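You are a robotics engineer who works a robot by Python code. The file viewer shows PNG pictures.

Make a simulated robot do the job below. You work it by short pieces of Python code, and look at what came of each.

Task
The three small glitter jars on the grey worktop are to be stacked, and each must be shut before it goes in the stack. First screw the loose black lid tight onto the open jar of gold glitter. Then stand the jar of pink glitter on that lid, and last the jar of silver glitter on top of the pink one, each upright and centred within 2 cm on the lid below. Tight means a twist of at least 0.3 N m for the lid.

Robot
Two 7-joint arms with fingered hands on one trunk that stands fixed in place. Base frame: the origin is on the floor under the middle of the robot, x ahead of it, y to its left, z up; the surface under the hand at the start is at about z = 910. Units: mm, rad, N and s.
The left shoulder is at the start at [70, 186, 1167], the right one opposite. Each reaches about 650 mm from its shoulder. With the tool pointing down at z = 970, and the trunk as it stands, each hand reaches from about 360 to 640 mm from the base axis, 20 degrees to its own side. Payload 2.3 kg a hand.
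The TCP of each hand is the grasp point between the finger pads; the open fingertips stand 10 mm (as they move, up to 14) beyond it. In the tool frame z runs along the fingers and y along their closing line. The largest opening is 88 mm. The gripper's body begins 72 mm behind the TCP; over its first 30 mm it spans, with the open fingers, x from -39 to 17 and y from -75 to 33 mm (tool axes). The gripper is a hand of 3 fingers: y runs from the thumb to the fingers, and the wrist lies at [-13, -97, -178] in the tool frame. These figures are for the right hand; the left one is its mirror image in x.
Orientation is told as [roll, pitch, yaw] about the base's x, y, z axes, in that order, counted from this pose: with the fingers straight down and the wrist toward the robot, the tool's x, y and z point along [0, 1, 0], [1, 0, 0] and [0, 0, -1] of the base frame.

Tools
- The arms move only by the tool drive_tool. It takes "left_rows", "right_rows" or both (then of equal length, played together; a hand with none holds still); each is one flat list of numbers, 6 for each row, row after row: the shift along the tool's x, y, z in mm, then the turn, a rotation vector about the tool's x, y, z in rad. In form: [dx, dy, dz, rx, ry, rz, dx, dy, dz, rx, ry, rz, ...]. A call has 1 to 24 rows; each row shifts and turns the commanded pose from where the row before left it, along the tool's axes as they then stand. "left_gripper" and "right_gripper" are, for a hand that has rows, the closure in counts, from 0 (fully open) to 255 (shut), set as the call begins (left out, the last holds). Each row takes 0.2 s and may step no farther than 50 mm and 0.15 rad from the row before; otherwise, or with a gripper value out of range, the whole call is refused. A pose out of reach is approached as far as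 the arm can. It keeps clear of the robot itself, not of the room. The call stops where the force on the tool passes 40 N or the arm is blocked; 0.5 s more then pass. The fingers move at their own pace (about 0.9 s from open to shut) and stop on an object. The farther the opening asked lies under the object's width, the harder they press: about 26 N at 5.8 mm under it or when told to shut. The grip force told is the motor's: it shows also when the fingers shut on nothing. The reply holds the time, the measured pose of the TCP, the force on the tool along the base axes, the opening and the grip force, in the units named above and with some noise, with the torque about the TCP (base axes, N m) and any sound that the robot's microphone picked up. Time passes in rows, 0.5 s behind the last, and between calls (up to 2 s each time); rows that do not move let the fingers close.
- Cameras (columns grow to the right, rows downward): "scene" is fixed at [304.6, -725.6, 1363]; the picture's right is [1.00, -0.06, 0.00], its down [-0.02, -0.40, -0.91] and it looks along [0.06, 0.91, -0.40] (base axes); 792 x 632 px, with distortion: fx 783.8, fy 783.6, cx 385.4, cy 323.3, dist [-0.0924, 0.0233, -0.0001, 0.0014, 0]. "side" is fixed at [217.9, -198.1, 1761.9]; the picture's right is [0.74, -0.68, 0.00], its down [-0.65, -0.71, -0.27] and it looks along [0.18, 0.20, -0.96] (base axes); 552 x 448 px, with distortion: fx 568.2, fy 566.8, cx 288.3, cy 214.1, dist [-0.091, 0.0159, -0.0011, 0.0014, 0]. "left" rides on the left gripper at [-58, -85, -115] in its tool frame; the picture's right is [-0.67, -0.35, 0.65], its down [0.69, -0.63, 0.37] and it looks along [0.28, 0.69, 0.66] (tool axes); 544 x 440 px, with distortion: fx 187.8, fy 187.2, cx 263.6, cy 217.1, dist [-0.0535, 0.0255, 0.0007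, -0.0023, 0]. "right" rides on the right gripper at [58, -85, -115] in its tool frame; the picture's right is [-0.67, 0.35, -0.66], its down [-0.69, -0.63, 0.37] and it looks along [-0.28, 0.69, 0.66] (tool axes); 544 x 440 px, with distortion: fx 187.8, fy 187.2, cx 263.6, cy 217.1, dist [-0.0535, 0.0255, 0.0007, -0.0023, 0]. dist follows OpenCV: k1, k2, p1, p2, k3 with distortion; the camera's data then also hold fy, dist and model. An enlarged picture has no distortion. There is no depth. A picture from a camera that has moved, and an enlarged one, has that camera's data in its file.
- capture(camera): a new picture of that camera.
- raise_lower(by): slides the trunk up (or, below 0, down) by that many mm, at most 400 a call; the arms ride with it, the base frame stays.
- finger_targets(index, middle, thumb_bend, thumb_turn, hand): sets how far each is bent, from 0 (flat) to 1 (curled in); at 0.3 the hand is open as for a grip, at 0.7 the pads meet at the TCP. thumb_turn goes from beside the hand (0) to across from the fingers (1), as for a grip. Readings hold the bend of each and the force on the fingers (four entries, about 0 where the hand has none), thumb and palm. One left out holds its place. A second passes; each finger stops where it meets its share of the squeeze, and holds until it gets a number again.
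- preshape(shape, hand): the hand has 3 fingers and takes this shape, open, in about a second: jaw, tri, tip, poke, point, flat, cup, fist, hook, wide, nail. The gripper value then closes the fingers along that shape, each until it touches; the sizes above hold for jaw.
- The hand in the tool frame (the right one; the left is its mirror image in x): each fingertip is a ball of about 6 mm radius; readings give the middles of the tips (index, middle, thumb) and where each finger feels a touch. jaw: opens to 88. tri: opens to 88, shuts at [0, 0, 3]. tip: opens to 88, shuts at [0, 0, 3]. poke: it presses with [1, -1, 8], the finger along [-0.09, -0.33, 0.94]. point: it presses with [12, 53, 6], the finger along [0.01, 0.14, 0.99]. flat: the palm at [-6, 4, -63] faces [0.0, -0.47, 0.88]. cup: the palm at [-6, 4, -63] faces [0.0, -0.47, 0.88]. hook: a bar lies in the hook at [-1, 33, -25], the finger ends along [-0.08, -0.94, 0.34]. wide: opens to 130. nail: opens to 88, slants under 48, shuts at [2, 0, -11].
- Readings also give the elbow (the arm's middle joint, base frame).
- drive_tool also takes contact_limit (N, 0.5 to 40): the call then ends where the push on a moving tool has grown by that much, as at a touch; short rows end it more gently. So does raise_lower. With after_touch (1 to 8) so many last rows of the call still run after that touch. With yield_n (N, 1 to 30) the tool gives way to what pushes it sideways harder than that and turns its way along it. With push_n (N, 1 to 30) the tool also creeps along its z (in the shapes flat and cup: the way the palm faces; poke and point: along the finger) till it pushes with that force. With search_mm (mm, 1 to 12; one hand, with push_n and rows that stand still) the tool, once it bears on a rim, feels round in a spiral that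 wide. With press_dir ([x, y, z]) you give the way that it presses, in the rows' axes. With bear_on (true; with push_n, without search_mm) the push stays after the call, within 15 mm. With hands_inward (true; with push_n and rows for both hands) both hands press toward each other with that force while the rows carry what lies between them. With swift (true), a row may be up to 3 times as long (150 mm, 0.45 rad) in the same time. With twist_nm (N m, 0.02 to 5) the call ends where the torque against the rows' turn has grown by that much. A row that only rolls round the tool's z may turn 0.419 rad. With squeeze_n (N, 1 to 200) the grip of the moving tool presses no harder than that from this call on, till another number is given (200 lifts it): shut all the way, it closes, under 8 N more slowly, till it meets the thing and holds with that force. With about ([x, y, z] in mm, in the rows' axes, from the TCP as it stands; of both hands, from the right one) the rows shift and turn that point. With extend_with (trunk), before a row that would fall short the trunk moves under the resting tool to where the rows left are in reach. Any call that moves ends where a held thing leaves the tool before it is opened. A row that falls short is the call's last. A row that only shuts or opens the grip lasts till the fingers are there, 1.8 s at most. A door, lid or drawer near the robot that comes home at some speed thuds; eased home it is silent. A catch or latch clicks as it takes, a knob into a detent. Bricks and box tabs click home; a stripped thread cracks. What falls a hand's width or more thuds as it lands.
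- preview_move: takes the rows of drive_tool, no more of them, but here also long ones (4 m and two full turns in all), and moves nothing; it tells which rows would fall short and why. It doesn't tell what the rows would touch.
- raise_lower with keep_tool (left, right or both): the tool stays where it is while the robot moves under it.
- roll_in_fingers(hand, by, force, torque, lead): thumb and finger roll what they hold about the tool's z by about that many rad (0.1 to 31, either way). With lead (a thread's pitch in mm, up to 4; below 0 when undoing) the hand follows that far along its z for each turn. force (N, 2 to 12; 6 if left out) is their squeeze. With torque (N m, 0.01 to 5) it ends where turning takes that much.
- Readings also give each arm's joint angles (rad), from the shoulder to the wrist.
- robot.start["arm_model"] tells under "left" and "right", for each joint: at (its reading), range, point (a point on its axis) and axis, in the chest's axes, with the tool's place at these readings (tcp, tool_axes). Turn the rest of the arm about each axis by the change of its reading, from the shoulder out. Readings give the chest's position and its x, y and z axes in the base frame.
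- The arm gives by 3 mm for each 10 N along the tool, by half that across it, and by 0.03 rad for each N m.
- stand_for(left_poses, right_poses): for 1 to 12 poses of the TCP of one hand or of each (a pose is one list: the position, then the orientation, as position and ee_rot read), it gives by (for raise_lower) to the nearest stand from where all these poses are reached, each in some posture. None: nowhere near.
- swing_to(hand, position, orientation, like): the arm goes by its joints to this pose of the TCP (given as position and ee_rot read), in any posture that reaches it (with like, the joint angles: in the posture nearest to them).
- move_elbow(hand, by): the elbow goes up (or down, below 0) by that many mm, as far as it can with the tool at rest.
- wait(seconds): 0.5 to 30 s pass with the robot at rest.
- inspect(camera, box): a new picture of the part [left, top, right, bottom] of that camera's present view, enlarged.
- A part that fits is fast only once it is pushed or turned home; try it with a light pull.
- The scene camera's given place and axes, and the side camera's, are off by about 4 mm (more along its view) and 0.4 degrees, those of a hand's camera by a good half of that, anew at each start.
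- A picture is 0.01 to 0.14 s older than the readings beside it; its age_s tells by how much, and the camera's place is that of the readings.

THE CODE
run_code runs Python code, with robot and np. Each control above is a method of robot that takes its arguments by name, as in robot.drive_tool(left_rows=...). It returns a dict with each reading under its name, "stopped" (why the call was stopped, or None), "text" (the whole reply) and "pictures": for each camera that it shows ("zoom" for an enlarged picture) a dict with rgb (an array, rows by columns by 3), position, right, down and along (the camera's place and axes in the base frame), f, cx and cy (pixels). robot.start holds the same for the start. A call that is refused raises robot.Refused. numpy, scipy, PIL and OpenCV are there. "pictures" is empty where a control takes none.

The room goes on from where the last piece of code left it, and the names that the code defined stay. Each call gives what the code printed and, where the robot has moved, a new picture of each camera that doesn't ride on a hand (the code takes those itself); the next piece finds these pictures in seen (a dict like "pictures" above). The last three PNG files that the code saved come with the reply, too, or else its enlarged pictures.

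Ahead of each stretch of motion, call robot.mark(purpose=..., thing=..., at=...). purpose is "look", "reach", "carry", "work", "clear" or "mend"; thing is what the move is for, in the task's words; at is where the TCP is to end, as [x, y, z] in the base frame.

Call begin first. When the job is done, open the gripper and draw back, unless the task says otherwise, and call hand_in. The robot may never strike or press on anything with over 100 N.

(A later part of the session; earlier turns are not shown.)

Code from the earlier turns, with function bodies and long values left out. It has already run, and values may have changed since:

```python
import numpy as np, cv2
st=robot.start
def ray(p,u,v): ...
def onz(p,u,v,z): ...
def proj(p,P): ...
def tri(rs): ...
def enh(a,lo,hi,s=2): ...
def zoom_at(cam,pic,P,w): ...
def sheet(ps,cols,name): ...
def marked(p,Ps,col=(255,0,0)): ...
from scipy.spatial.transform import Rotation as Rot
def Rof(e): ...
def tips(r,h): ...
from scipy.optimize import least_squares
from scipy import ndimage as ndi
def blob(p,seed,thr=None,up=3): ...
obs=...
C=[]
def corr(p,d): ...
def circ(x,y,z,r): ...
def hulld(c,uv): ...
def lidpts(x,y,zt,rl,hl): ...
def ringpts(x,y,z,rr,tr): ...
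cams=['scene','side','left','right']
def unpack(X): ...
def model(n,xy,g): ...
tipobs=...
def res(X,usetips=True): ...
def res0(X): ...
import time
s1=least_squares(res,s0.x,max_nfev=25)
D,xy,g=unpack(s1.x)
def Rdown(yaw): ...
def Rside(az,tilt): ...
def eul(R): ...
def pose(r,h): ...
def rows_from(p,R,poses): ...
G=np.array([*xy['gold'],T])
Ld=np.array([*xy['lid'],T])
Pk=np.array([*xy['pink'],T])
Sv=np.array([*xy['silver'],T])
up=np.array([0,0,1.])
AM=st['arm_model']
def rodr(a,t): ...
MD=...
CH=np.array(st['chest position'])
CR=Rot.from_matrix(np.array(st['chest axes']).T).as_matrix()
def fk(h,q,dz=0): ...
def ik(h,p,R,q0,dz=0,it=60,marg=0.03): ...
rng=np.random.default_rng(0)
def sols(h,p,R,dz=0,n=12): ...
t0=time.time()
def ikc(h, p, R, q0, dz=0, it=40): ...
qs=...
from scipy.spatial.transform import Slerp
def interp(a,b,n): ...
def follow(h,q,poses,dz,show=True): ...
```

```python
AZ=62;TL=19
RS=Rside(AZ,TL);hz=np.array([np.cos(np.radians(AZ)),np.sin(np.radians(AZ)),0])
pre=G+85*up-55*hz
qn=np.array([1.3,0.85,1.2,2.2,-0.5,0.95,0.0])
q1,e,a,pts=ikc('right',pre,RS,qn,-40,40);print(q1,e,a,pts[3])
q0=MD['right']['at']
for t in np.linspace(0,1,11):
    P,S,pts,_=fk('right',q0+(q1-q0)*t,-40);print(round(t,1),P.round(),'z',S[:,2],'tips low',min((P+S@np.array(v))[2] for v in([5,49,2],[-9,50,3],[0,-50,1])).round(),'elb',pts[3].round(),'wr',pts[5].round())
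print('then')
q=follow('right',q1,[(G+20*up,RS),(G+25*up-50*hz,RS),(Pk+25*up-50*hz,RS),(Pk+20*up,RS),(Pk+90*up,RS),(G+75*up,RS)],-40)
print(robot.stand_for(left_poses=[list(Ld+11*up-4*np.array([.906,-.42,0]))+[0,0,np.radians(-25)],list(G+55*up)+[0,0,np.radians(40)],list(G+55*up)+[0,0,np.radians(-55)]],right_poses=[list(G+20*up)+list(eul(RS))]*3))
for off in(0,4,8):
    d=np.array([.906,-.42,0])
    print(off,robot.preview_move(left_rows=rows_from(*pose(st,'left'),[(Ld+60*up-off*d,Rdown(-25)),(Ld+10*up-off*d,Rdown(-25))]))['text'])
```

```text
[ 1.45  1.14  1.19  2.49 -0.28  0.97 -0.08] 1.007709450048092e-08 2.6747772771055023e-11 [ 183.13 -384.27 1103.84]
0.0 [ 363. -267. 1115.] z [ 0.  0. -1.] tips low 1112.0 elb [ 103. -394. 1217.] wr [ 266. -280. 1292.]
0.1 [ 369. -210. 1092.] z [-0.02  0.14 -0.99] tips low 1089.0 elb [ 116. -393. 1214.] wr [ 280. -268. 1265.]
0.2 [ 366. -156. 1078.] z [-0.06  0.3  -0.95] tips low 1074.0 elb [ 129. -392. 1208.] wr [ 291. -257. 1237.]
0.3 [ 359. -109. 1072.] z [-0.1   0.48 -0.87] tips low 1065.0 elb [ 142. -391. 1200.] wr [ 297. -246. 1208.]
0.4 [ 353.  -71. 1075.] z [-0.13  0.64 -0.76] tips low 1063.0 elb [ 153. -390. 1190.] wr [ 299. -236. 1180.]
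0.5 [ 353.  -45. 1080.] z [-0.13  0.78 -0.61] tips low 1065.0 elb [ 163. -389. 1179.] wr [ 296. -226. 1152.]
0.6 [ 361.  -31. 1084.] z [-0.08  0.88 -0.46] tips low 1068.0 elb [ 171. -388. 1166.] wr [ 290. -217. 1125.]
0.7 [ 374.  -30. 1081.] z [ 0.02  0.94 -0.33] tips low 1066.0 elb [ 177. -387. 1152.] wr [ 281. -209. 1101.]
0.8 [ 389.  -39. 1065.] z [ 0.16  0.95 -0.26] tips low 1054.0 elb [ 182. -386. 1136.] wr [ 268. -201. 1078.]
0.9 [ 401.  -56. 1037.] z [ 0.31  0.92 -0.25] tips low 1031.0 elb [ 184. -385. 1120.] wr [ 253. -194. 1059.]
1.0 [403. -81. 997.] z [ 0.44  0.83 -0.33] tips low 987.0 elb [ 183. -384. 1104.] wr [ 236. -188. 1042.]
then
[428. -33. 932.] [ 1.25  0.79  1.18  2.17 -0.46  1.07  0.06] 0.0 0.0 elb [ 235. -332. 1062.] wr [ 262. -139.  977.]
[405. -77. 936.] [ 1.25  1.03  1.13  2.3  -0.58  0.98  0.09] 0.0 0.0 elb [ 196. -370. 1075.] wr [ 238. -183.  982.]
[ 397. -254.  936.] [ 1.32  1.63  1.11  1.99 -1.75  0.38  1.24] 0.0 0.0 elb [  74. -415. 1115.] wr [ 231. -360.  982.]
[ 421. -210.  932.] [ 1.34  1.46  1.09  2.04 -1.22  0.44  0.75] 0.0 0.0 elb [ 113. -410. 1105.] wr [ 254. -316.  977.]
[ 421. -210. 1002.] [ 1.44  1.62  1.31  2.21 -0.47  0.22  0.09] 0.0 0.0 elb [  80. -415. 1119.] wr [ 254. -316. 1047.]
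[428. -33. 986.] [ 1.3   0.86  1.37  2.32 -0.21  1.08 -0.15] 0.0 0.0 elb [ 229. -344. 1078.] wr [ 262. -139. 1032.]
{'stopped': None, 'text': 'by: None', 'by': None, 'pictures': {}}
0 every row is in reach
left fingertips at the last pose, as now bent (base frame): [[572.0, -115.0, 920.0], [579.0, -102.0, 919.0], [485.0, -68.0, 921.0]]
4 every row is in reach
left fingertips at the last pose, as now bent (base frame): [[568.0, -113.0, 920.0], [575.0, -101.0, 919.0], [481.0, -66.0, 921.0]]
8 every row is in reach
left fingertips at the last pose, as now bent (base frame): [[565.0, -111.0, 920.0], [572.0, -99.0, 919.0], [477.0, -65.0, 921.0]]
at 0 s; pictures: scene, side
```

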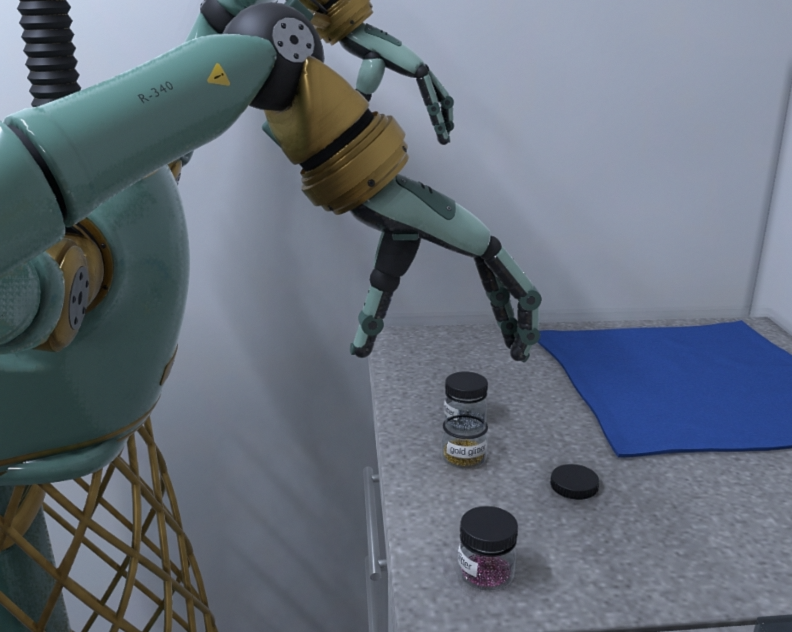

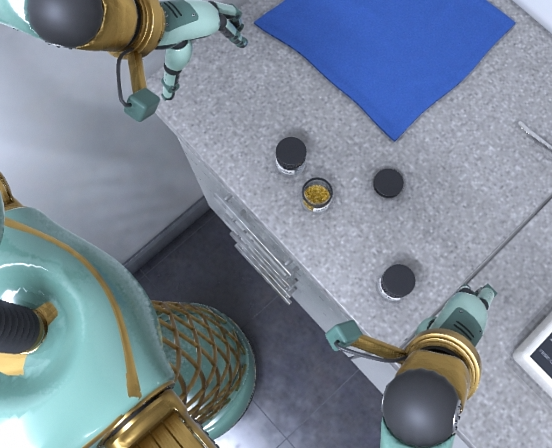

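```python
def PL(p,R): return [float(v) for v in list(p)+list(eul(R))]
print(PL(G+20*up,RS))
for y in(45,40,30,20,0,-30,-45,-55,-65): print('L',y,robot.stand_for(left_poses=[PL(G+55*up,Rdown(y))])['by'])
print('L lid',robot.stand_for(left_poses=[PL(Ld+10*up,Rdown(-25))])['by'])
for az in(50,62,68,75,82):
    R=Rside(az,TL);h_=np.array([np.cos(np.radians(az)),np.sin(np.radians(az)),0])
    print('R',az,[robot.stand_for(right_poses=[PL(P,R)])['by'] for P in(G+20*up,G+75*up-40*h_,G+75*up,G+100*up,Pk+20*up,Pk+25*up-45*h_)])
```

```text
[428.3276853431293, -32.667946115917765, 931.5, 1.239183768915974, 0.0, -0.48869219055841234]
L 45 0.0
L 40 0.0
L 30 0.0
L 20 0.0
L 0 0.0
L -30 0.0
L -45 0.0
L -55 0.0
L -65 0.0
L lid None
R 50 [0.0, 0.0, 0.0, 0.0, 0.0, 0.0]
R 62 [0.0, 0.0, 0.0, 0.0, 0.0, 0.0]
R 68 [0.0, 0.0, 0.0, 0.0, 0.0, 0.0]
R 75 [0.0, 0.0, 0.0, 0.0, 0.0, 0.0]
R 82 [0.0, 0.0, 0.0, 0.0, 0.0, -100.0]
at 0 s; pictures: scene, side
```

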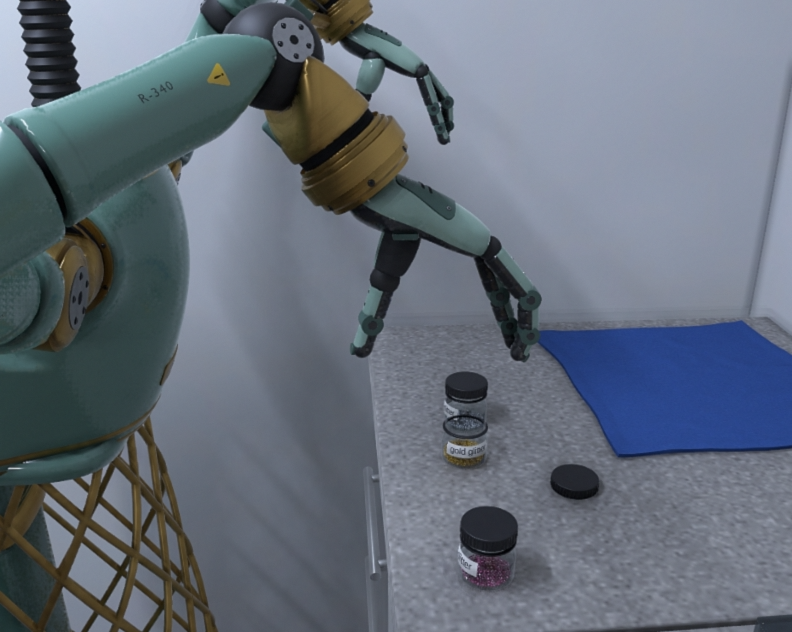

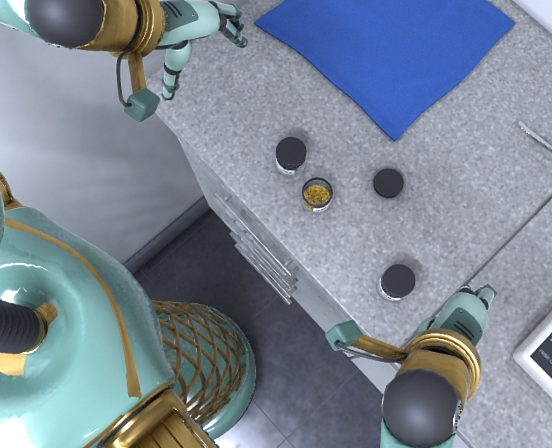

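```python
for off in(4,8,12):
    print(off,robot.stand_for(left_poses=[PL(Ld+10*up-off*np.array([.906,-.42,0]),Rdown(-25))])['by'])
pre=G+78*up-38*hz
q1,e,a,pts=ikc('right',pre,RS,qn,-40,40);print(q1,e,a)
robot.mark(purpose='reach',thing='open jar of gold glitter',at=[float(v) for v in pre])
r=robot.raise_lower(by=-40);print(r['stopped'],r['right_position'],r['left_position'])
r=robot.swing_to(hand='right',position=[float(v) for v in pre],orientation=[float(v) for v in eul(RS)],like=[float(v) for v in q1])
print(r['text']);cur=r
```

```text
4 None
8 None
12 None
[ 1.42  1.04  1.21  2.43 -0.28  1.02 -0.07] 8.271274849610175e-09 2.1221810242475544e-11
None [365.8, -269.6, 1114.7] [364.2, 100.6, 1182.1]
t: 4.7
left_position: [364.7, 101.1, 1181.6]
left_ee_rot: [0.001, 0.001, 0.001]
left_ft_force: [-0.1, -0.2, 0.1]
left_torque: [0.02, 0.01, -0.03]
left_finger_gap: 87.7
left_grip_force: 0.1
left_shape: jaw
left_bend: [0.3, 0.3, 0.3, 0.97]
left_finger forces: [0.0, 0.0, 0.0, 0.0, 0.0, 0.0]
left_fingertips: [[-4.9, 48.2, 2.1], [8.6, 51.1, 2.5], [0.5, -50.8, 0.8]]
left_joint angles: [2.634, 0.6, 1.328, 1.792, 1.902, 1.499, -2.004]
left_elbow: [174.1, 298.5, 1300.0]
right_position: [410.8, -64.9, 989.6]
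right_ee_rot: [1.241, 0.004, -0.493]
right_ft_force: [0.2, -0.1, -0.4]
right_torque: [-0.04, 0.01, 0.0]
right_finger_gap: 87.7
right_grip_force: 0.0
right_shape: jaw
right_bend: [0.3, 0.3, 0.3, 0.97]
right_finger forces: [0.0, 0.0, 0.1, 0.1, 0.0, 0.0]
right_fingertips: [[5.3, 48.8, 1.6], [-9.0, 49.7, 2.3], [0.4, -49.6, 1.1]]
right_joint angles: [1.449, 1.026, 1.166, 2.449, -0.293, 1.049, -0.042]
right_elbow: [205.5, -371.2, 1101.4]
trunk travel left (down, up): [-685.0, 155.0]
chest position: [4.2, -0.6, 1126.9]
chest axes: [[1.0, 0.0, -0.0038], [0.0, 1.0, 0.0006], [0.0038, -0.0006, 1.0]]
at 5 s; pictures: scene, side
```

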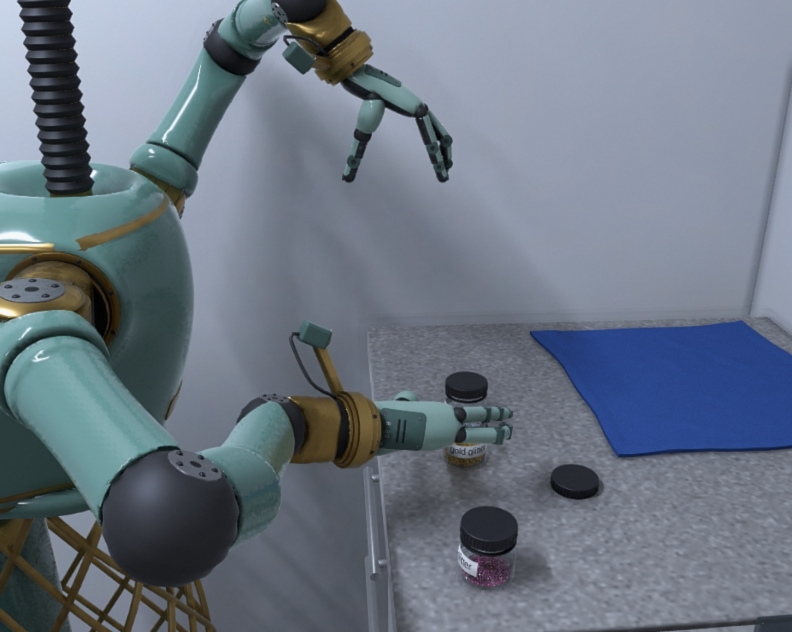

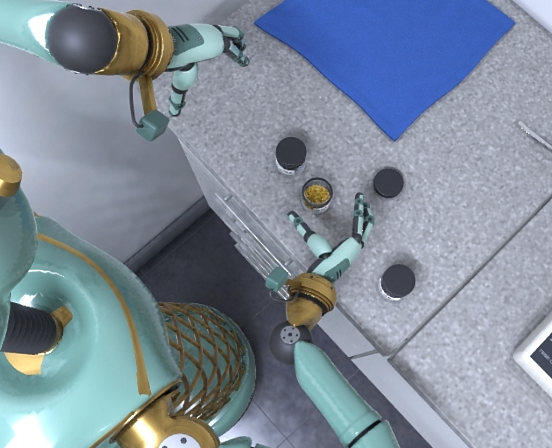

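```python
def corr2(p,d):
    # correction in the camera's own frame (constant for a mount)
    B=np.stack([p['right'],p['down'],p['along']],1);q=dict(p)
    q['position']=np.array(p['position'])+B@d[:3];B2=B@Rot.from_rotvec(d[3:6]).as_matrix()
    q['right'],q['down'],q['along']=B2.T;return q
def toown(p,d):
    B=np.stack([p['right'],p['down'],p['along']],1);return np.r_[B.T@d[:3],B.T@d[3:]]
D2={c:toown(st['pictures'][c],D[c]) for c in cams}
pr=robot.capture(camera='right')['pictures']['right']
N={}
N['gold']=zoom_at('right',pr,G+30*up,130);N['silver']=zoom_at('right',pr,Sv+40*up,110);N['lid']=zoom_at('right',pr,Ld+10*up,90)
N['st']=zoom_at('side',seen['side'],pre,140);N['sc']=zoom_at('scene',seen['scene'],pre+[20,0,0],170);N['sl']=zoom_at('scene',seen['scene'],np.array(cur['left_position']),150)
def over(p,cam,M,col=(255,0,0),a=None):
    a=p['rgb'].copy() if a is None else a
    for u,v in proj(corr2(p,D2[cam]),M):
        if abs(u)<1e4 and abs(v)<1e4: cv2.circle(a,(int(round(u)),int(round(v))),1,col,-1)
    return a
def balls(p,cam,Ps,a=None,rad=6):
    a=p['rgb'].copy() if a is None else a;q=corr2(p,D2[cam])
    for P in Ps:
        u,v=proj(q,P)[0];d=np.dot(P-q['position'],q['along'])
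        if d>0: cv2.circle(a,(int(round(u)),int(round(v))),int(round(rad*q['f']/d)),(255,255,0),1)
    return a
sheet([balls(pr,'right',tips(cur,'right'))]+[over(N[n],'right',model(n,xy,g)) for n in('gold','silver','lid')],2,'a.png')
sheet([balls(N['sc'],'scene',tips(cur,'right')),balls(N['sl'],'scene',tips(cur,'left')),balls(N['st'],'side',tips(cur,'right'))],2,'b.png')
```

```text
at 5 s; pictures: a.png, b.png
```

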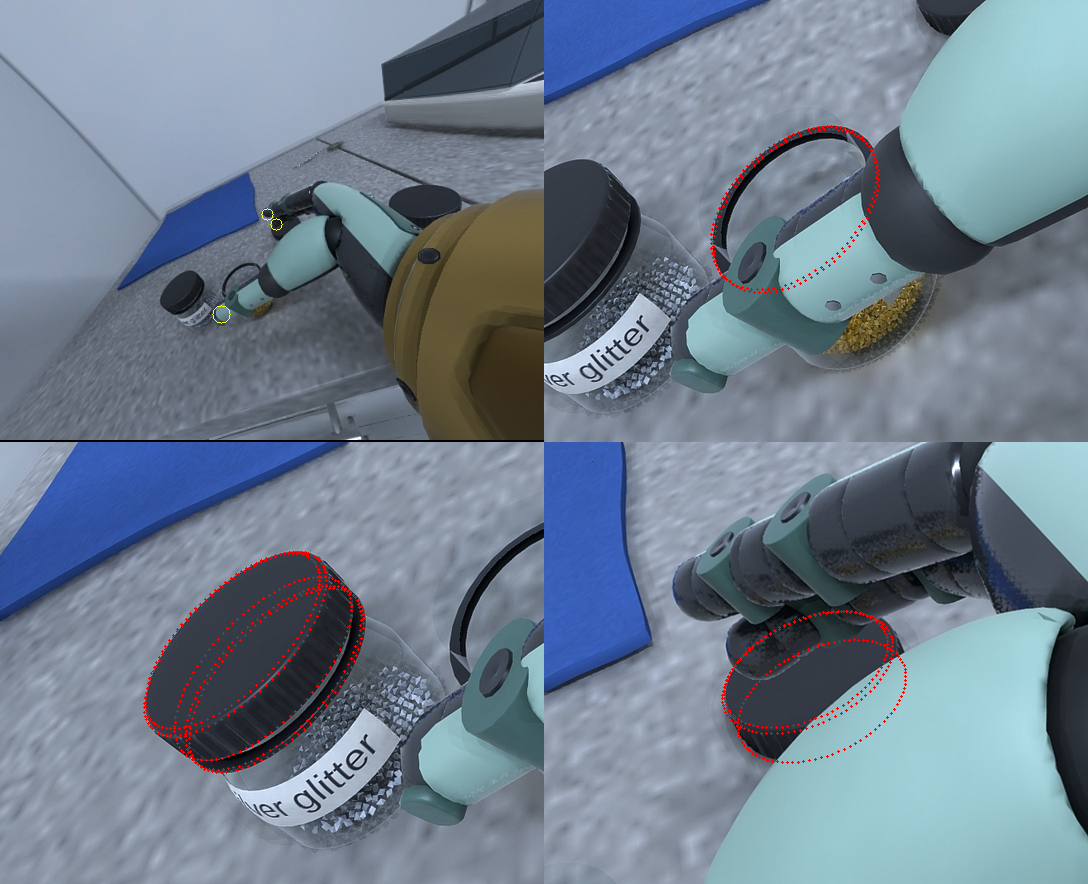

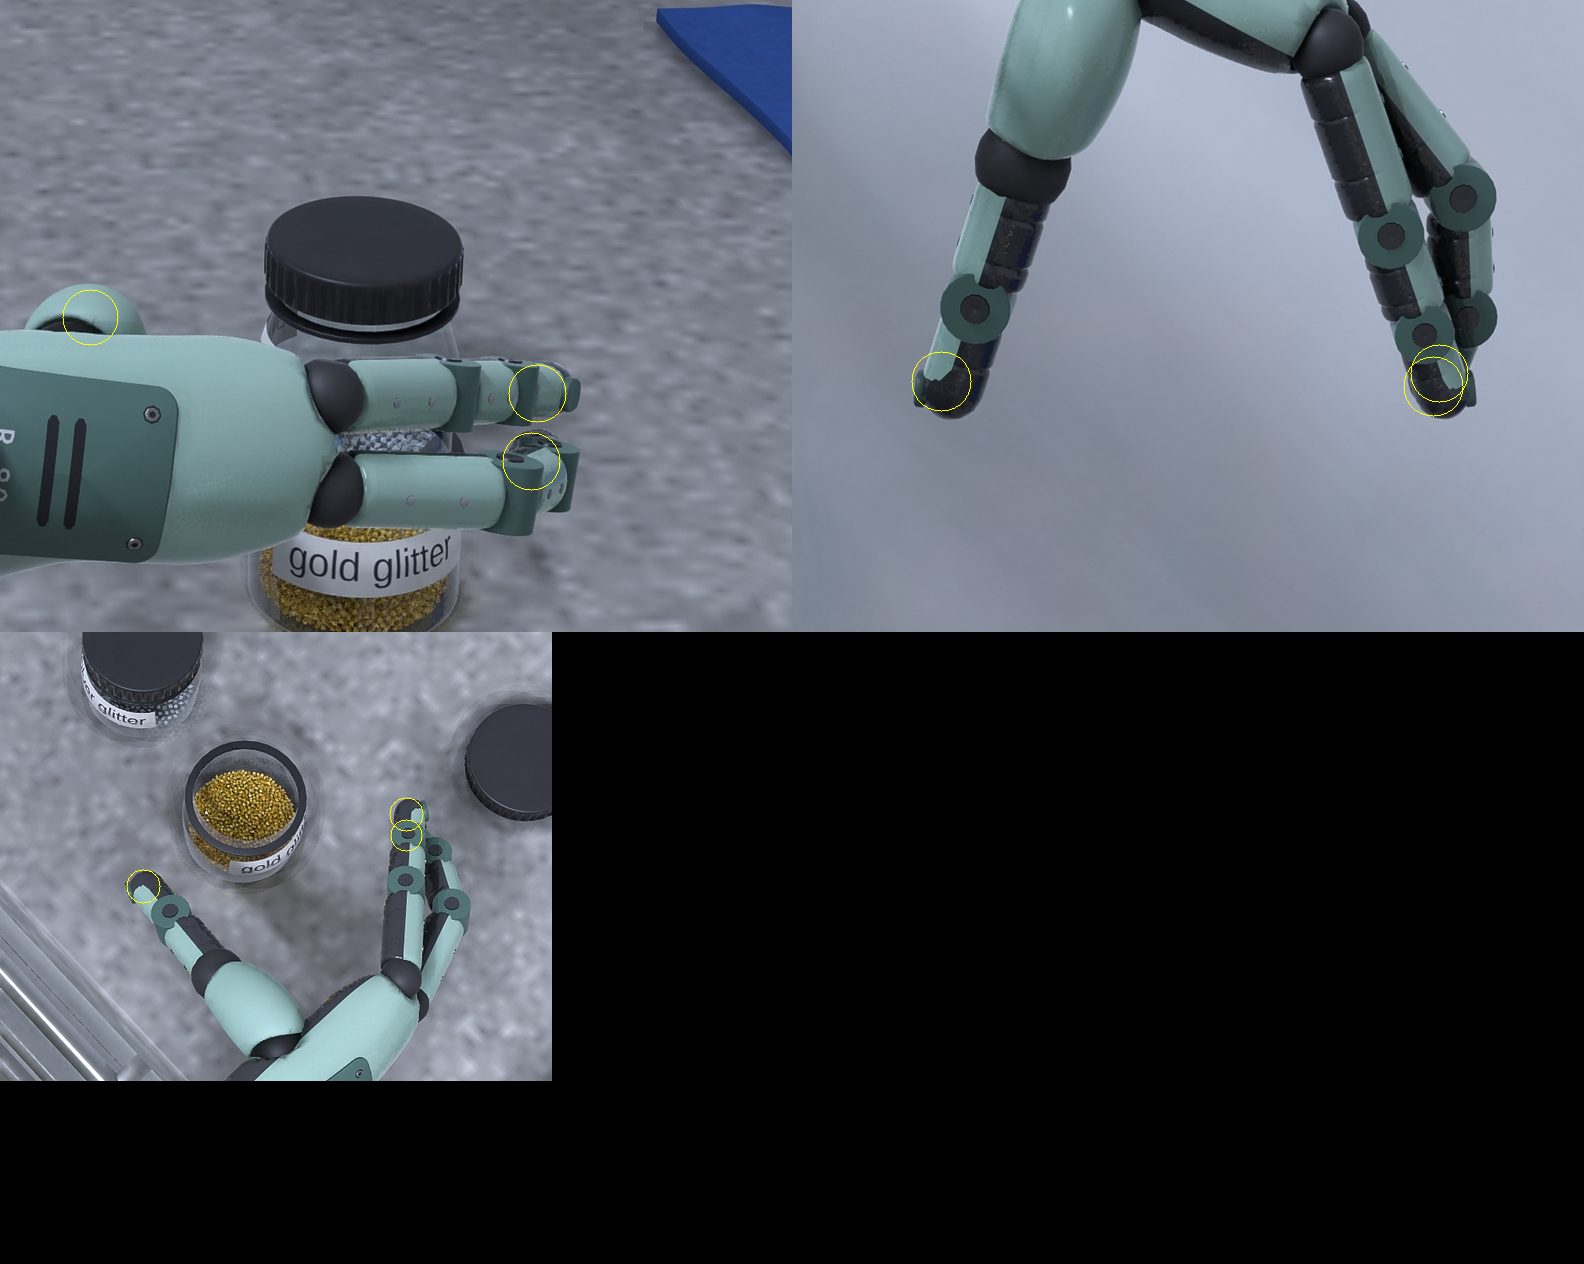

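```python
def path(start,wps,n,ease=True):
    """n poses along a smooth curve through waypoints (pos,R)"""
    from scipy.interpolate import PchipInterpolator
    W=[start]+list(wps);P=np.array([w[0] for w in W],float)
    RV=np.array([Rot.from_matrix(start[1].T@w[1]).as_rotvec() for w in W])
    seg=np.maximum(np.maximum(np.linalg.norm(np.diff(P,axis=0),axis=1),np.linalg.norm(np.diff(RV,axis=0),axis=1)*300),1e-3)
    s=np.r_[0,np.cumsum(seg)];s/=s[-1]
    if ease and n>2:
        w=np.ones(n);w[0]=0.55;w[-1]=0.35
        if n>4: w[-2]=0.7
        t=np.cumsum(w)/w.sum()
    else: t=np.arange(1,n+1)/n
    p=PchipInterpolator(s,P)(t);rv=PchipInterpolator(s,RV)(t)
    return [(p[i],start[1]@Rot.from_rotvec(rv[i]).as_matrix()) for i in range(n)]
def mk(h,wps,n,ease=True,r=None):
    s=pose(r or cur,h);rows=rows_from(*s,path(s,wps,n,ease));A=np.array(rows).reshape(-1,6)
    print(h,'max step',np.linalg.norm(A[:,:3],axis=1).max().round(1),np.linalg.norm(A[:,3:],axis=1).max().round(3))
    return rows
def show(r,hs=('left','right')):
    print('t',r['t'],'stopped',r['stopped'])
    for h in hs:
        print(h,r[h+'_position'],np.degrees(r[h+'_ee_rot']).round(1),'F',r[h+'_ft_force'],'M',r[h+'_torque'],'gap',r[h+'_finger_gap'],'grip',r[h+'_grip_force'],'ff',r[h+'_finger forces'],'\n   tips',r[h+'_fingertips'],'q',r[h+'_joint angles'])
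    known=('left_','right_','t:','chest','trunk')
    print([l for l in r['text'].split('\n') if not l.startswith(known) or 'touch' in l],r.get('chest position'))
def fl(v): return [round(float(x),1) for x in v]
YL=-25;dL=np.array([np.cos(np.radians(YL)),np.sin(np.radians(YL)),0]);RL=Rdown(YL)
LT=Ld-5*dL-1.0*RL[:,0]
lr=mk('left',[(LT+42*up,RL)],12)
rr=mk('right',[(G+20.5*up+0.5*hz,RS)],12)
pv=robot.preview_move(left_rows=lr,right_rows=rr);print(pv['text'])
if 'short' not in pv['text']:
    robot.mark(purpose='reach',thing='loose black lid (left hand) and gold jar (right hand)',at=fl(LT+42*up))
    cur=robot.drive_tool(left_rows=lr,right_rows=rr,left_gripper=55,right_gripper=35);show(cur)
```

```text
left max step 31.8 0.041
right max step 6.5 0.001
every row is in reach
left fingertips at the last pose, as now bent (base frame): [[567.0, -114.0, 951.0], [574.0, -102.0, 950.0], [479.0, -68.0, 952.0]]
right fingertips at the last pose, as now bent (base frame): [[473.0, -53.0, 936.0], [472.0, -57.0, 922.0], [384.0, -9.0, 931.0]]
t 7.7 stopped None
left [528.8, -90.4, 950.6] [  0.1   0.1 -24.8] F [0.5, -0.6, 0.7] M [0.02, -0.02, 0.02] gap 68.5 grip 0.2 ff [0.0, 0.0, 0.1, 0.0, 0.1, 0.1] 
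   tips [[-5.5, 39.6, 3.5], [8.5, 40.3, 3.2], [0.1, -41.1, 3.2]] q [1.709, -0.255, 1.218, 0.644, 1.634, 0.874, -2.588]
right [427.3, -34.0, 932.5] [ 70.9  -0.3 -27.8] F [-0.4, -0.2, 0.4] M [-0.02, 0.02, -0.02] gap 75.0 grip 0.1 ff [0.1, 0.0, 0.1, 0.1, 0.0, 0.1] 
   tips [[5.3, 43.2, 4.5], [-9.7, 44.3, 2.4], [-0.5, -44.1, 2.5]] q [1.241, 0.791, 1.178, 2.194, -0.464, 1.089, 0.042]
["left joints allow a turn about the tool's z of: [0.175, -0.349]", "right joints allow a turn about the tool's z of: [4.887, -5.411]"] [5.9, -2.6, 1127.3]
at 8 s; pictures: scene, side
```

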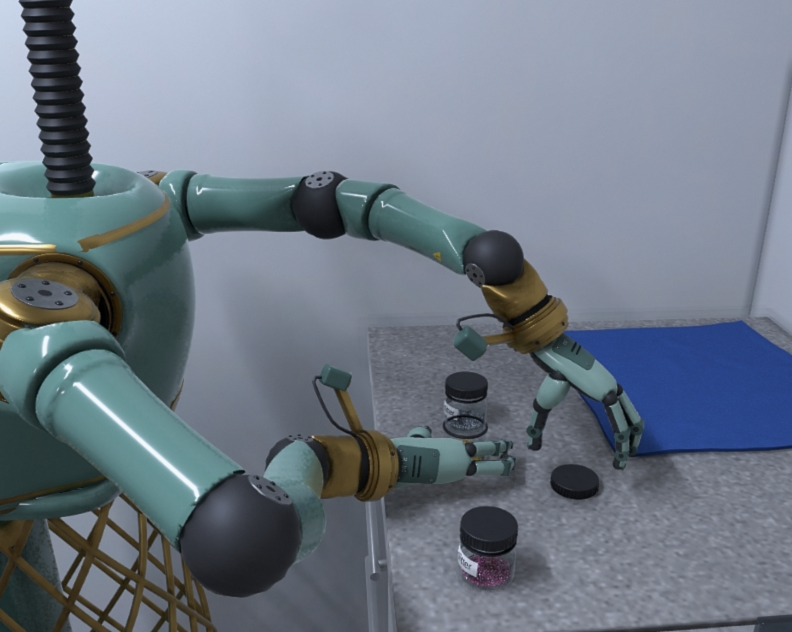

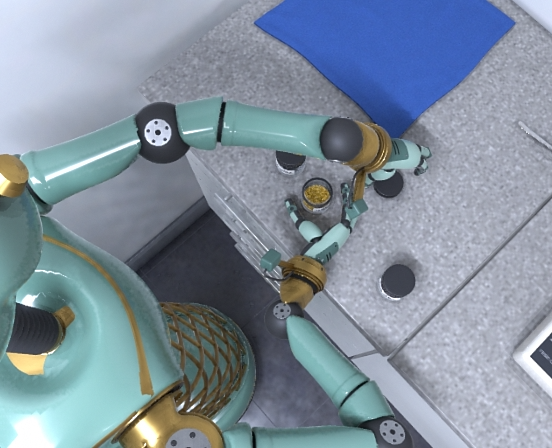

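```python
pl=robot.capture(camera='left')['pictures']['left'];pr=robot.capture(camera='right')['pictures']['right']
N2={}
N2['ll']=zoom_at('left',pl,Ld+15*up,130);N2['rg']=zoom_at('right',pr,G+30*up,150)
N2['sl']=zoom_at('scene',seen['scene'],Ld+20*up,150);N2['sg']=zoom_at('scene',seen['scene'],G+30*up,140)
N2['tg']=zoom_at('side',seen['side'],G+30*up+[20,-20,0],130)
N2['lg']=zoom_at('left',pl,G+30*up,130)
sheet([balls(N2['ll'],'left',tips(cur,'left'),over(N2['ll'],'left',model('lid',xy,g))),balls(N2['rg'],'right',tips(cur,'right'),over(N2['rg'],'right',model('gold',xy,g))),balls(N2['tg'],'side',tips(cur,'right'),over(N2['tg'],'side',model('gold',xy,g))),over(N2['lg'],'left',model('gold',xy,g))],2,'a.png')
sheet([balls(N2['sl'],'scene',tips(cur,'left'),over(N2['sl'],'scene',model('lid',xy,g))),balls(N2['sg'],'scene',tips(cur,'right'),over(N2['sg'],'scene',model('gold',xy,g)))],2,'b.png')
```

```text
at 8 s; pictures: a.png, b.png
```

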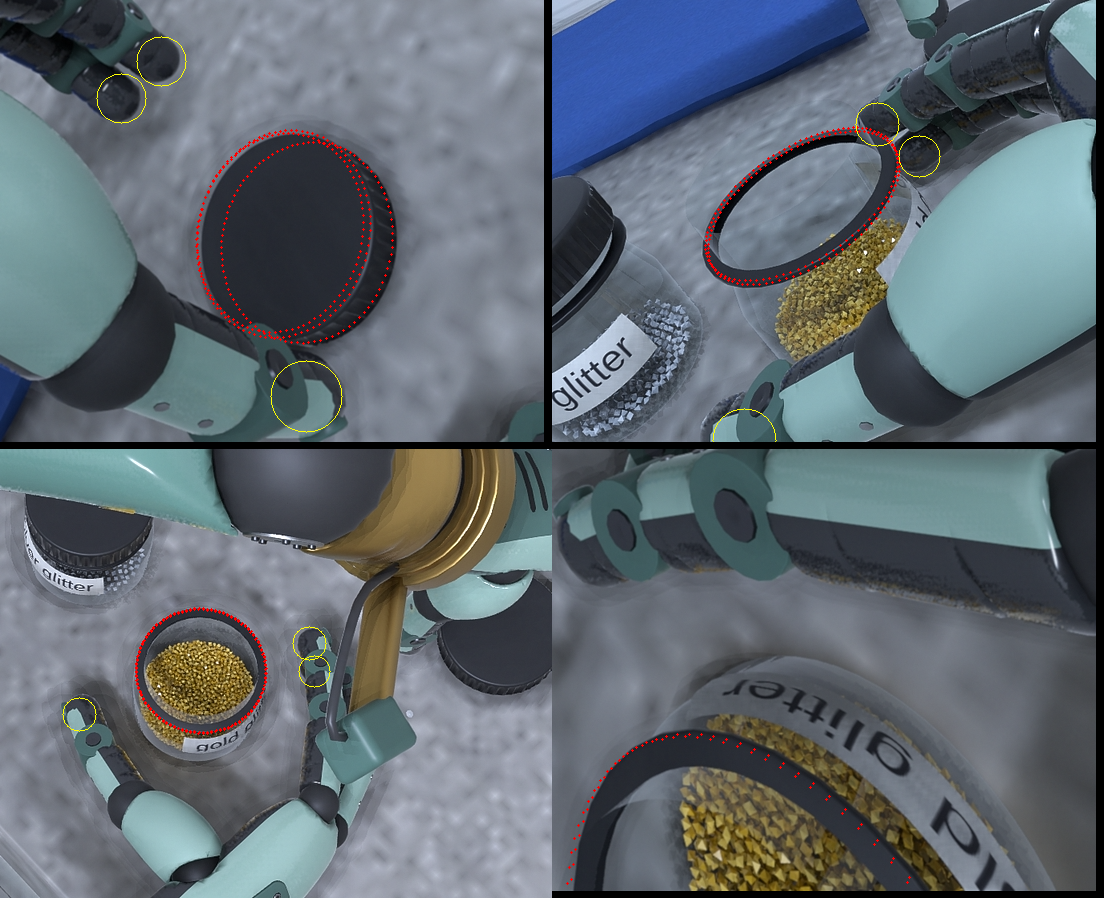

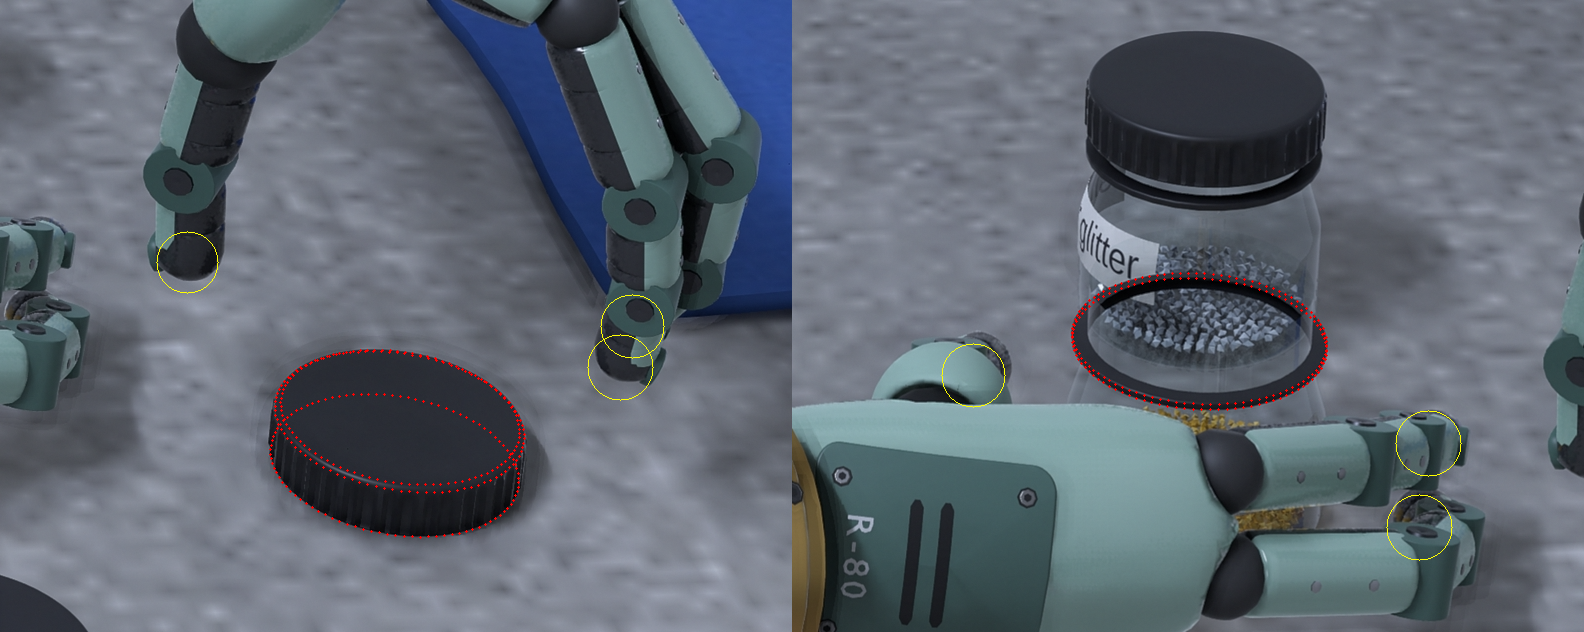

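```python
def edgepts(p,cam,M,w=7,n=90,dark=80):
    """edge points near the predicted hull: dark inside -> brighter outside"""
    q=corr2(p,D2[cam]);uv=proj(q,M);H=cv2.convexHull(uv.astype(np.float32))[:,0,:];H=np.vstack([H,H[:1]])
    s=np.r_[0,np.cumsum(np.linalg.norm(np.diff(H,axis=0),axis=1))];t=np.linspace(0,s[-1],n,endpoint=False)
    f=lambda t:np.stack([np.interp(t%s[-1],s,H[:,0]),np.interp(t%s[-1],s,H[:,1])],1)
    c=f(t);tg=f(t+4)-f(t-4);nr=np.stack([tg[:,1],-tg[:,0]],1);nr/=np.linalg.norm(nr,axis=1)[:,None]
    nr*=np.sign(((c-c.mean(0))*nr).sum(1))[:,None]
    gimg=ndi.gaussian_filter(p['rgb'].astype(float).mean(2),0.7);sat=p['rgb'].astype(float);sat=sat[...,1]-sat[...,0]
    k=np.arange(-w-3,w+3.01,0.25);out=[]
    for ci,ni in zip(c,nr):
        pts=ci+k[:,None]*ni
        if pts.min()<1 or pts[:,0].max()>gimg.shape[1]-2 or pts[:,1].max()>gimg.shape[0]-2: continue
        v=ndi.map_coordinates(gimg,[pts[:,1],pts[:,0]],order=1);sg=ndi.map_coordinates(sat,[pts[:,1],pts[:,0]],order=1)
        if sg.max()>22: continue
        d=np.gradient(v);i=12+np.argmax(d[12:-12])
        if v[i-10]<dark and v[i+10]-v[i-10]>22: out.append(pts[i])
    return np.array(out)
OB=[(cam,n,p,c,0) for (cam,n,p,s),c in zip(obs,C)]
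new=[('right','silver',N['silver'],1),('right','gold',N['gold'],1),('left','lid',N2['ll'],2),('right','gold',N2['rg'],3)]
ims=[]
for cam,n,p,k in new:
    c=edgepts(p,cam,model(n,xy,g));OB.append((cam,n,p,c,k));a=p['rgb'].copy()
    for u,v in c: cv2.circle(a,(int(round(u)),int(round(v))),1,(255,0,0),-1)
    ims.append(a)
sheet(ims,2,'a.png')
prev=r
TO=tipobs+[('scene',N2['sl'],tips(cur,'left')[2],(189,248)),('scene',N2['sl'],tips(cur,'left')[0],(625,350)),('scene',N['sl'],tips(prev,'left')[2],(951-792,389)),('scene',N['sl'],tips(prev,'left')[0],(1444-792,389)),
 ('side',N['st'],tips(prev,'right')[2],(146,886-632)),('side',N['st'],tips(prev,'right')[0],(409,815-632)),('side',N2['tg'],tips(cur,'right')[2],(79,713-449)),('side',N2['tg'],tips(cur,'right')[0],(312,643-449))]
def res2(X):
    Dd,xy_,g_=unpack(X[:40]);E=np.vstack([np.zeros(3),X[40:].reshape(-1,3)]);out=[]
    for cam,n,p,c,k in OB:
        q=corr2(p,Dd[cam]);q['position']=q['position']+E[k];M=model(n,xy_,g_)
        sc=np.dot(M.mean(0)-q['position'],q['along'])/q['f']
        e=hulld(c,proj(q,M))*sc/0.15
        out.append(np.sign(e)*np.sqrt(np.log1p(e*e))*0.3)
    for c in cams:
        sp_,sr=(4,0.4) if c in('scene','side') else (2.3,0.25)
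        out.append(Dd[c][:3]/sp_);out.append(Dd[c][3:]/np.radians(sr))
    out.append(X[40:]/0.6);out.append([(g_[0]-910)/2.5])
    for cam,p,P,uv in TO:
        q=corr2(p,Dd[cam]);sc=np.dot(P-q['position'],q['along'])/q['f']
        out.append((proj(q,P)[0]-uv)*sc/1.2)
    return np.concatenate(out)
X=np.r_[s1.x,np.zeros(9)]
for i,c in enumerate(cams): X[6*i:6*i+6]=D2[c]*[1,1,1,1e3,1e3,1e3]
s2=least_squares(res2,X,max_nfev=30)
D2,xy,g=unpack(s2.x[:40]);print(xy,g,s2.x[40:]);print(res2(s2.x)[-2*len(TO):]*1.2)
for c in cams: print(c,D2[c][:3],np.degrees(D2[c][3:]))
```

```text
{'silver': array([439.47,  39.54]), 'gold': array([427.68, -32.27]), 'lid': array([529.79, -89.91]), 'pink': array([ 420.2 , -209.93])} [910.54  23.16  10.91  23.22  38.98   1.29  53.67  53.77] [-0.22  0.44 -0.17  0.15 -0.52  0.01  0.12 -0.51 -0.19]
[ 0.96 -0.84  1.3  -0.66 -0.74  0.27  0.07  1.81 -0.7   2.09 -1.11 -1.32 -1.67 -0.38 -0.21 -0.38 -0.71 -0.63  1.1  -0.09 -0.3  -0.54]
scene [ 2.61 -5.12  0.73] [ 0.4  -0.31  0.1 ]
side [-2.92  0.98 -2.07] [ 0.11  0.13 -0.19]
left [ 1.12 -1.11 -0.57] [-0.21 -0.01  0.02]
right [ 2.03 -0.18 -0.76] [ 0.01 -0.04 -0.01]
at 8 s; pictures: a.png
```

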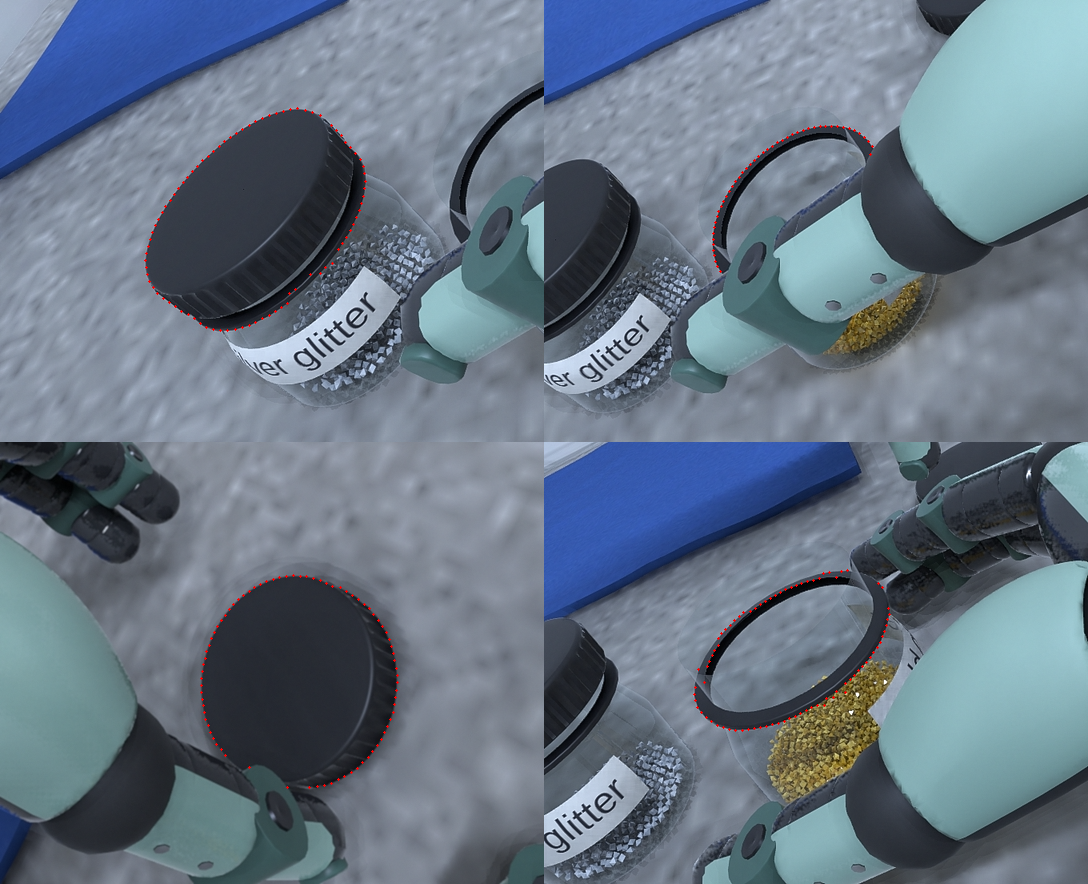

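```python
T=910.3
G=np.array([*xy['gold'],T]);Ld=np.array([*xy['lid'],T]);Pk=np.array([*xy['pink'],T]);Sv=np.array([*xy['silver'],T])
LT=Ld-0.5*dL-1.2*RL[:,0]+10.2*up
lr=mk('left',[(LT,RL)],5);rr=mk('right',[(G+20*up+1*hz,RS)],5)
pv=robot.preview_move(left_rows=lr,right_rows=rr);print(pv['text'],LT)
if 'short' not in pv['text']:
    robot.mark(purpose='reach',thing='loose black lid (left hand) and gold jar (right hand)',at=fl(LT))
    cur=robot.drive_tool(left_rows=lr,right_rows=rr,contact_limit=4);show(cur)
    pl=robot.capture(camera='left')['pictures']['left']
    a=zoom_at('left',pl,Ld+10*up,140);b=zoom_at('scene',st['pictures']['scene'],Ld+15*up,132)
    sheet([balls(a,'left',tips(cur,'left'),over(a,'left',model('lid',xy,g))),balls(b,'scene',tips(cur,'left'),over(b,'scene',model('lid',xy,g)))],2,'a.png')
```

```text
left max step 8.4 0.001
right max step 1.0 0.002
every row is in reach
left fingertips at the last pose, as now bent (base frame): [[559.0, -111.0, 920.0], [566.0, -99.0, 920.0], [488.0, -72.0, 920.0]]
right fingertips at the last pose, as now bent (base frame): [[469.0, -46.0, 933.0], [468.0, -51.0, 920.0], [391.0, -9.0, 929.0]] [528.83 -90.79 920.5 ]
t 9.5 stopped None
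left [529.8, -91.9, 922.0] [ -0.2   0.1 -25.3] F [-0.2, 0.3, -0.1] M [0.0, 0.04, 0.0] gap 68.5 grip 0.1 ff [0.0, 0.1, 0.1, 0.1, 0.0, 0.0] 
   tips [[-5.5, 39.6, 3.5], [8.5, 40.3, 3.2], [0.1, -41.1, 3.2]] q [1.635, -0.262, 1.189, 0.627, 1.602, 0.808, -2.58]
right [429.3, -31.0, 927.8] [ 70.9   0.3 -27.8] F [-0.8, 0.2, 0.2] M [0.01, -0.04, 0.02] gap 75.0 grip 0.1 ff [0.0, 0.0, 0.1, 0.0, 0.1, 0.1] 
   tips [[5.3, 43.2, 4.5], [-9.7, 44.3, 2.4], [-0.5, -44.1, 2.5]] q [1.239, 0.777, 1.18, 2.182, -0.454, 1.087, 0.045]
["left joints allow a turn about the tool's z of: [0.175, -0.349]", "right joints allow a turn about the tool's z of: [4.887, -5.411]"] [6.1, -2.5, 1127.3]
at 10 s; pictures: scene, side, a.png
```

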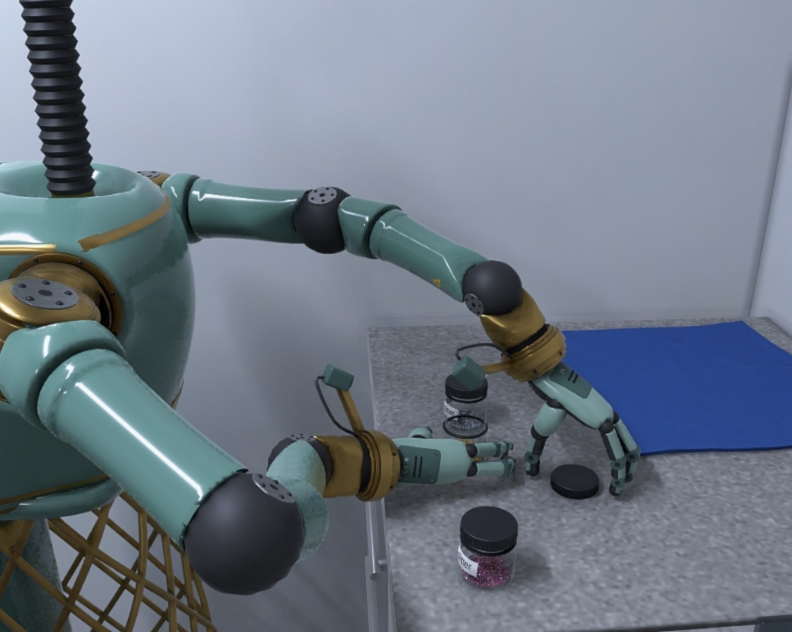

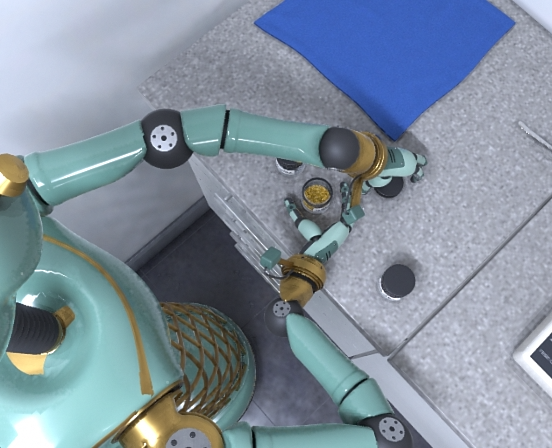

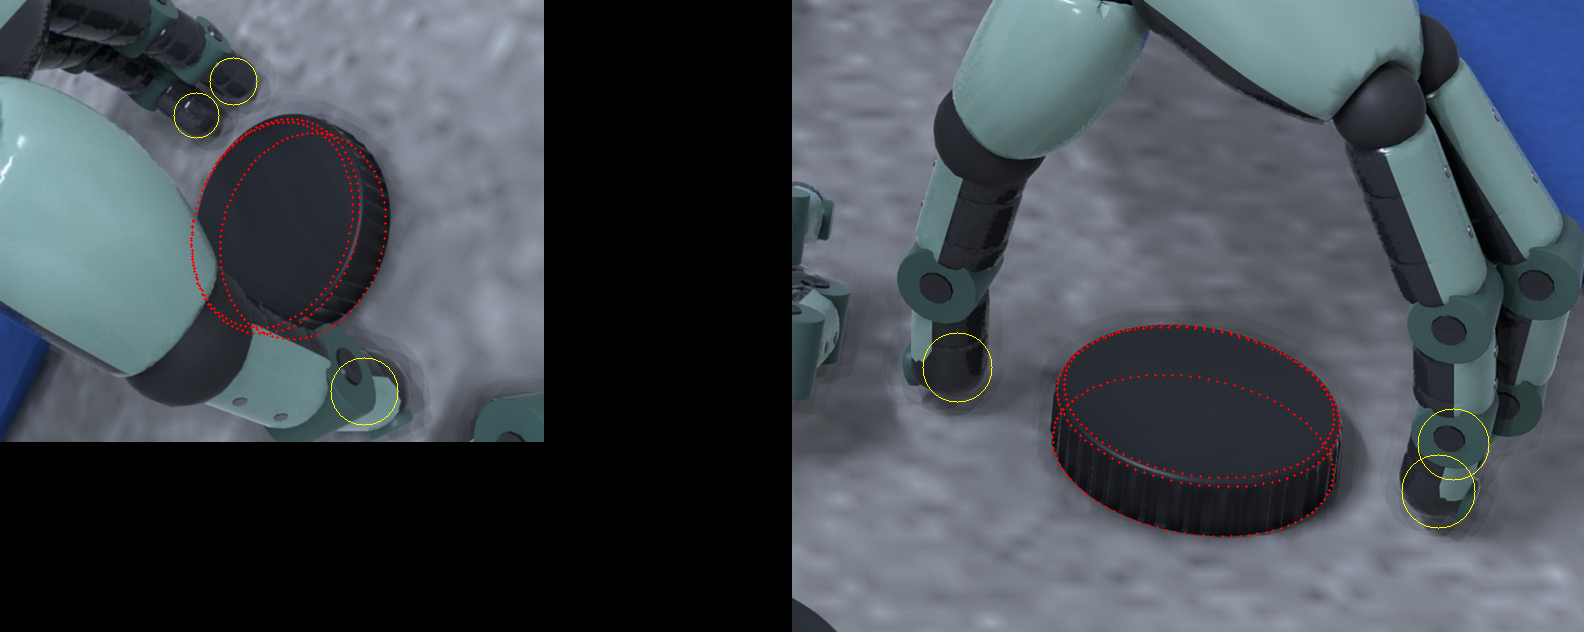

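```python
for i in range(4):
    c=robot.capture(camera='left');print(c['pictures']['left']['position'],c['pictures']['left']['along'],c.get('left_position'),c.get('t'))
print(c.keys(),c['text'][:300])
print(a['position'],pl['position'])
print(fk('left',cur['left_joint angles'],-40)[0],fk('right',cur['right_joint angles'],-40)[0])
```

```text
[ 426.8 -108.7 1039.1] [ 0.75 -0.04 -0.66] None None
[ 426.8 -108.7 1039.1] [ 0.75 -0.04 -0.66] None None
[ 426.8 -108.7 1039.1] [ 0.75 -0.04 -0.66] None None
[ 426.8 -108.7 1039.1] [ 0.75 -0.04 -0.66] None None
dict_keys(['stopped', 'text', 'taken', 'pictures']) taken
[ 426.8 -108.7 1039.1] [ 426.8 -108.7 1039.1]
[523.74 -89.36 925.32] [423.53 -28.8  931.11]
at 10 s; pictures: none, as the robot has not moved
```

```python
def mount(p,r,h):
    P,R=pose(r,h);B=np.stack([p['right'],p['down'],p['along']],1)
    return R.T@(p['position']-P),R.T@B
for p,r_,h in[(st['pictures']['left'],st,'left'),(pl,cur,'left'),(st['pictures']['right'],st,'right'),(N['gold'],prev,'right'),(robot.capture(camera='right')['pictures']['right'],cur,'right')]:
    m,B=mount(p,r_,h);print(h,m,np.round(B[:,2]*1000))
def fitpos(views,Mfun,x0,it=3,w=12):
    x=np.array(x0,float)
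    for k in range(it):
        cs=[edgepts(p,cam,Mfun(x),w=w if k==0 else 6) for p,cam in views]
        def f(x):
            out=[]
            for (p,cam),c in zip(views,cs):
                q=corr2(p,D2[cam]);M=Mfun(x);sc=np.dot(M.mean(0)-q['position'],q['along'])/q['f']
                out.append(hulld(c,proj(q,M))*sc)
            return np.concatenate(out)
        s=least_squares(f,x,loss='cauchy',f_scale=0.2,diff_step=None);x=s.x
    print('n',[len(c) for c in cs],'mad',np.median(np.abs(s.fun)).round(2))
    return x
x=fitpos([(a,'left')],lambda x:lidpts(x[0],x[1],x[2],g[1],g[2]),[*xy['lid'],T+g[2]],w=14);print(x,x[2]-g[2])
```

```text
left [ -58.2   -83.86 -116.36] [285. 694. 662.]
left [ -59.63  -86.09 -116.78] [285. 696. 660.]
right [  58.63  -86.28 -115.47] [-286.  693.  662.]
right [  59.07  -84.6  -116.04] [-284.  695.  661.]
right [  60.19  -85.25 -116.01] [-285.  694.  661.]
n [61] mad 0.04
[529.59 -91.52 921.36] 910.4535016126324
at 10 s; pictures: none, as the robot has not moved
```

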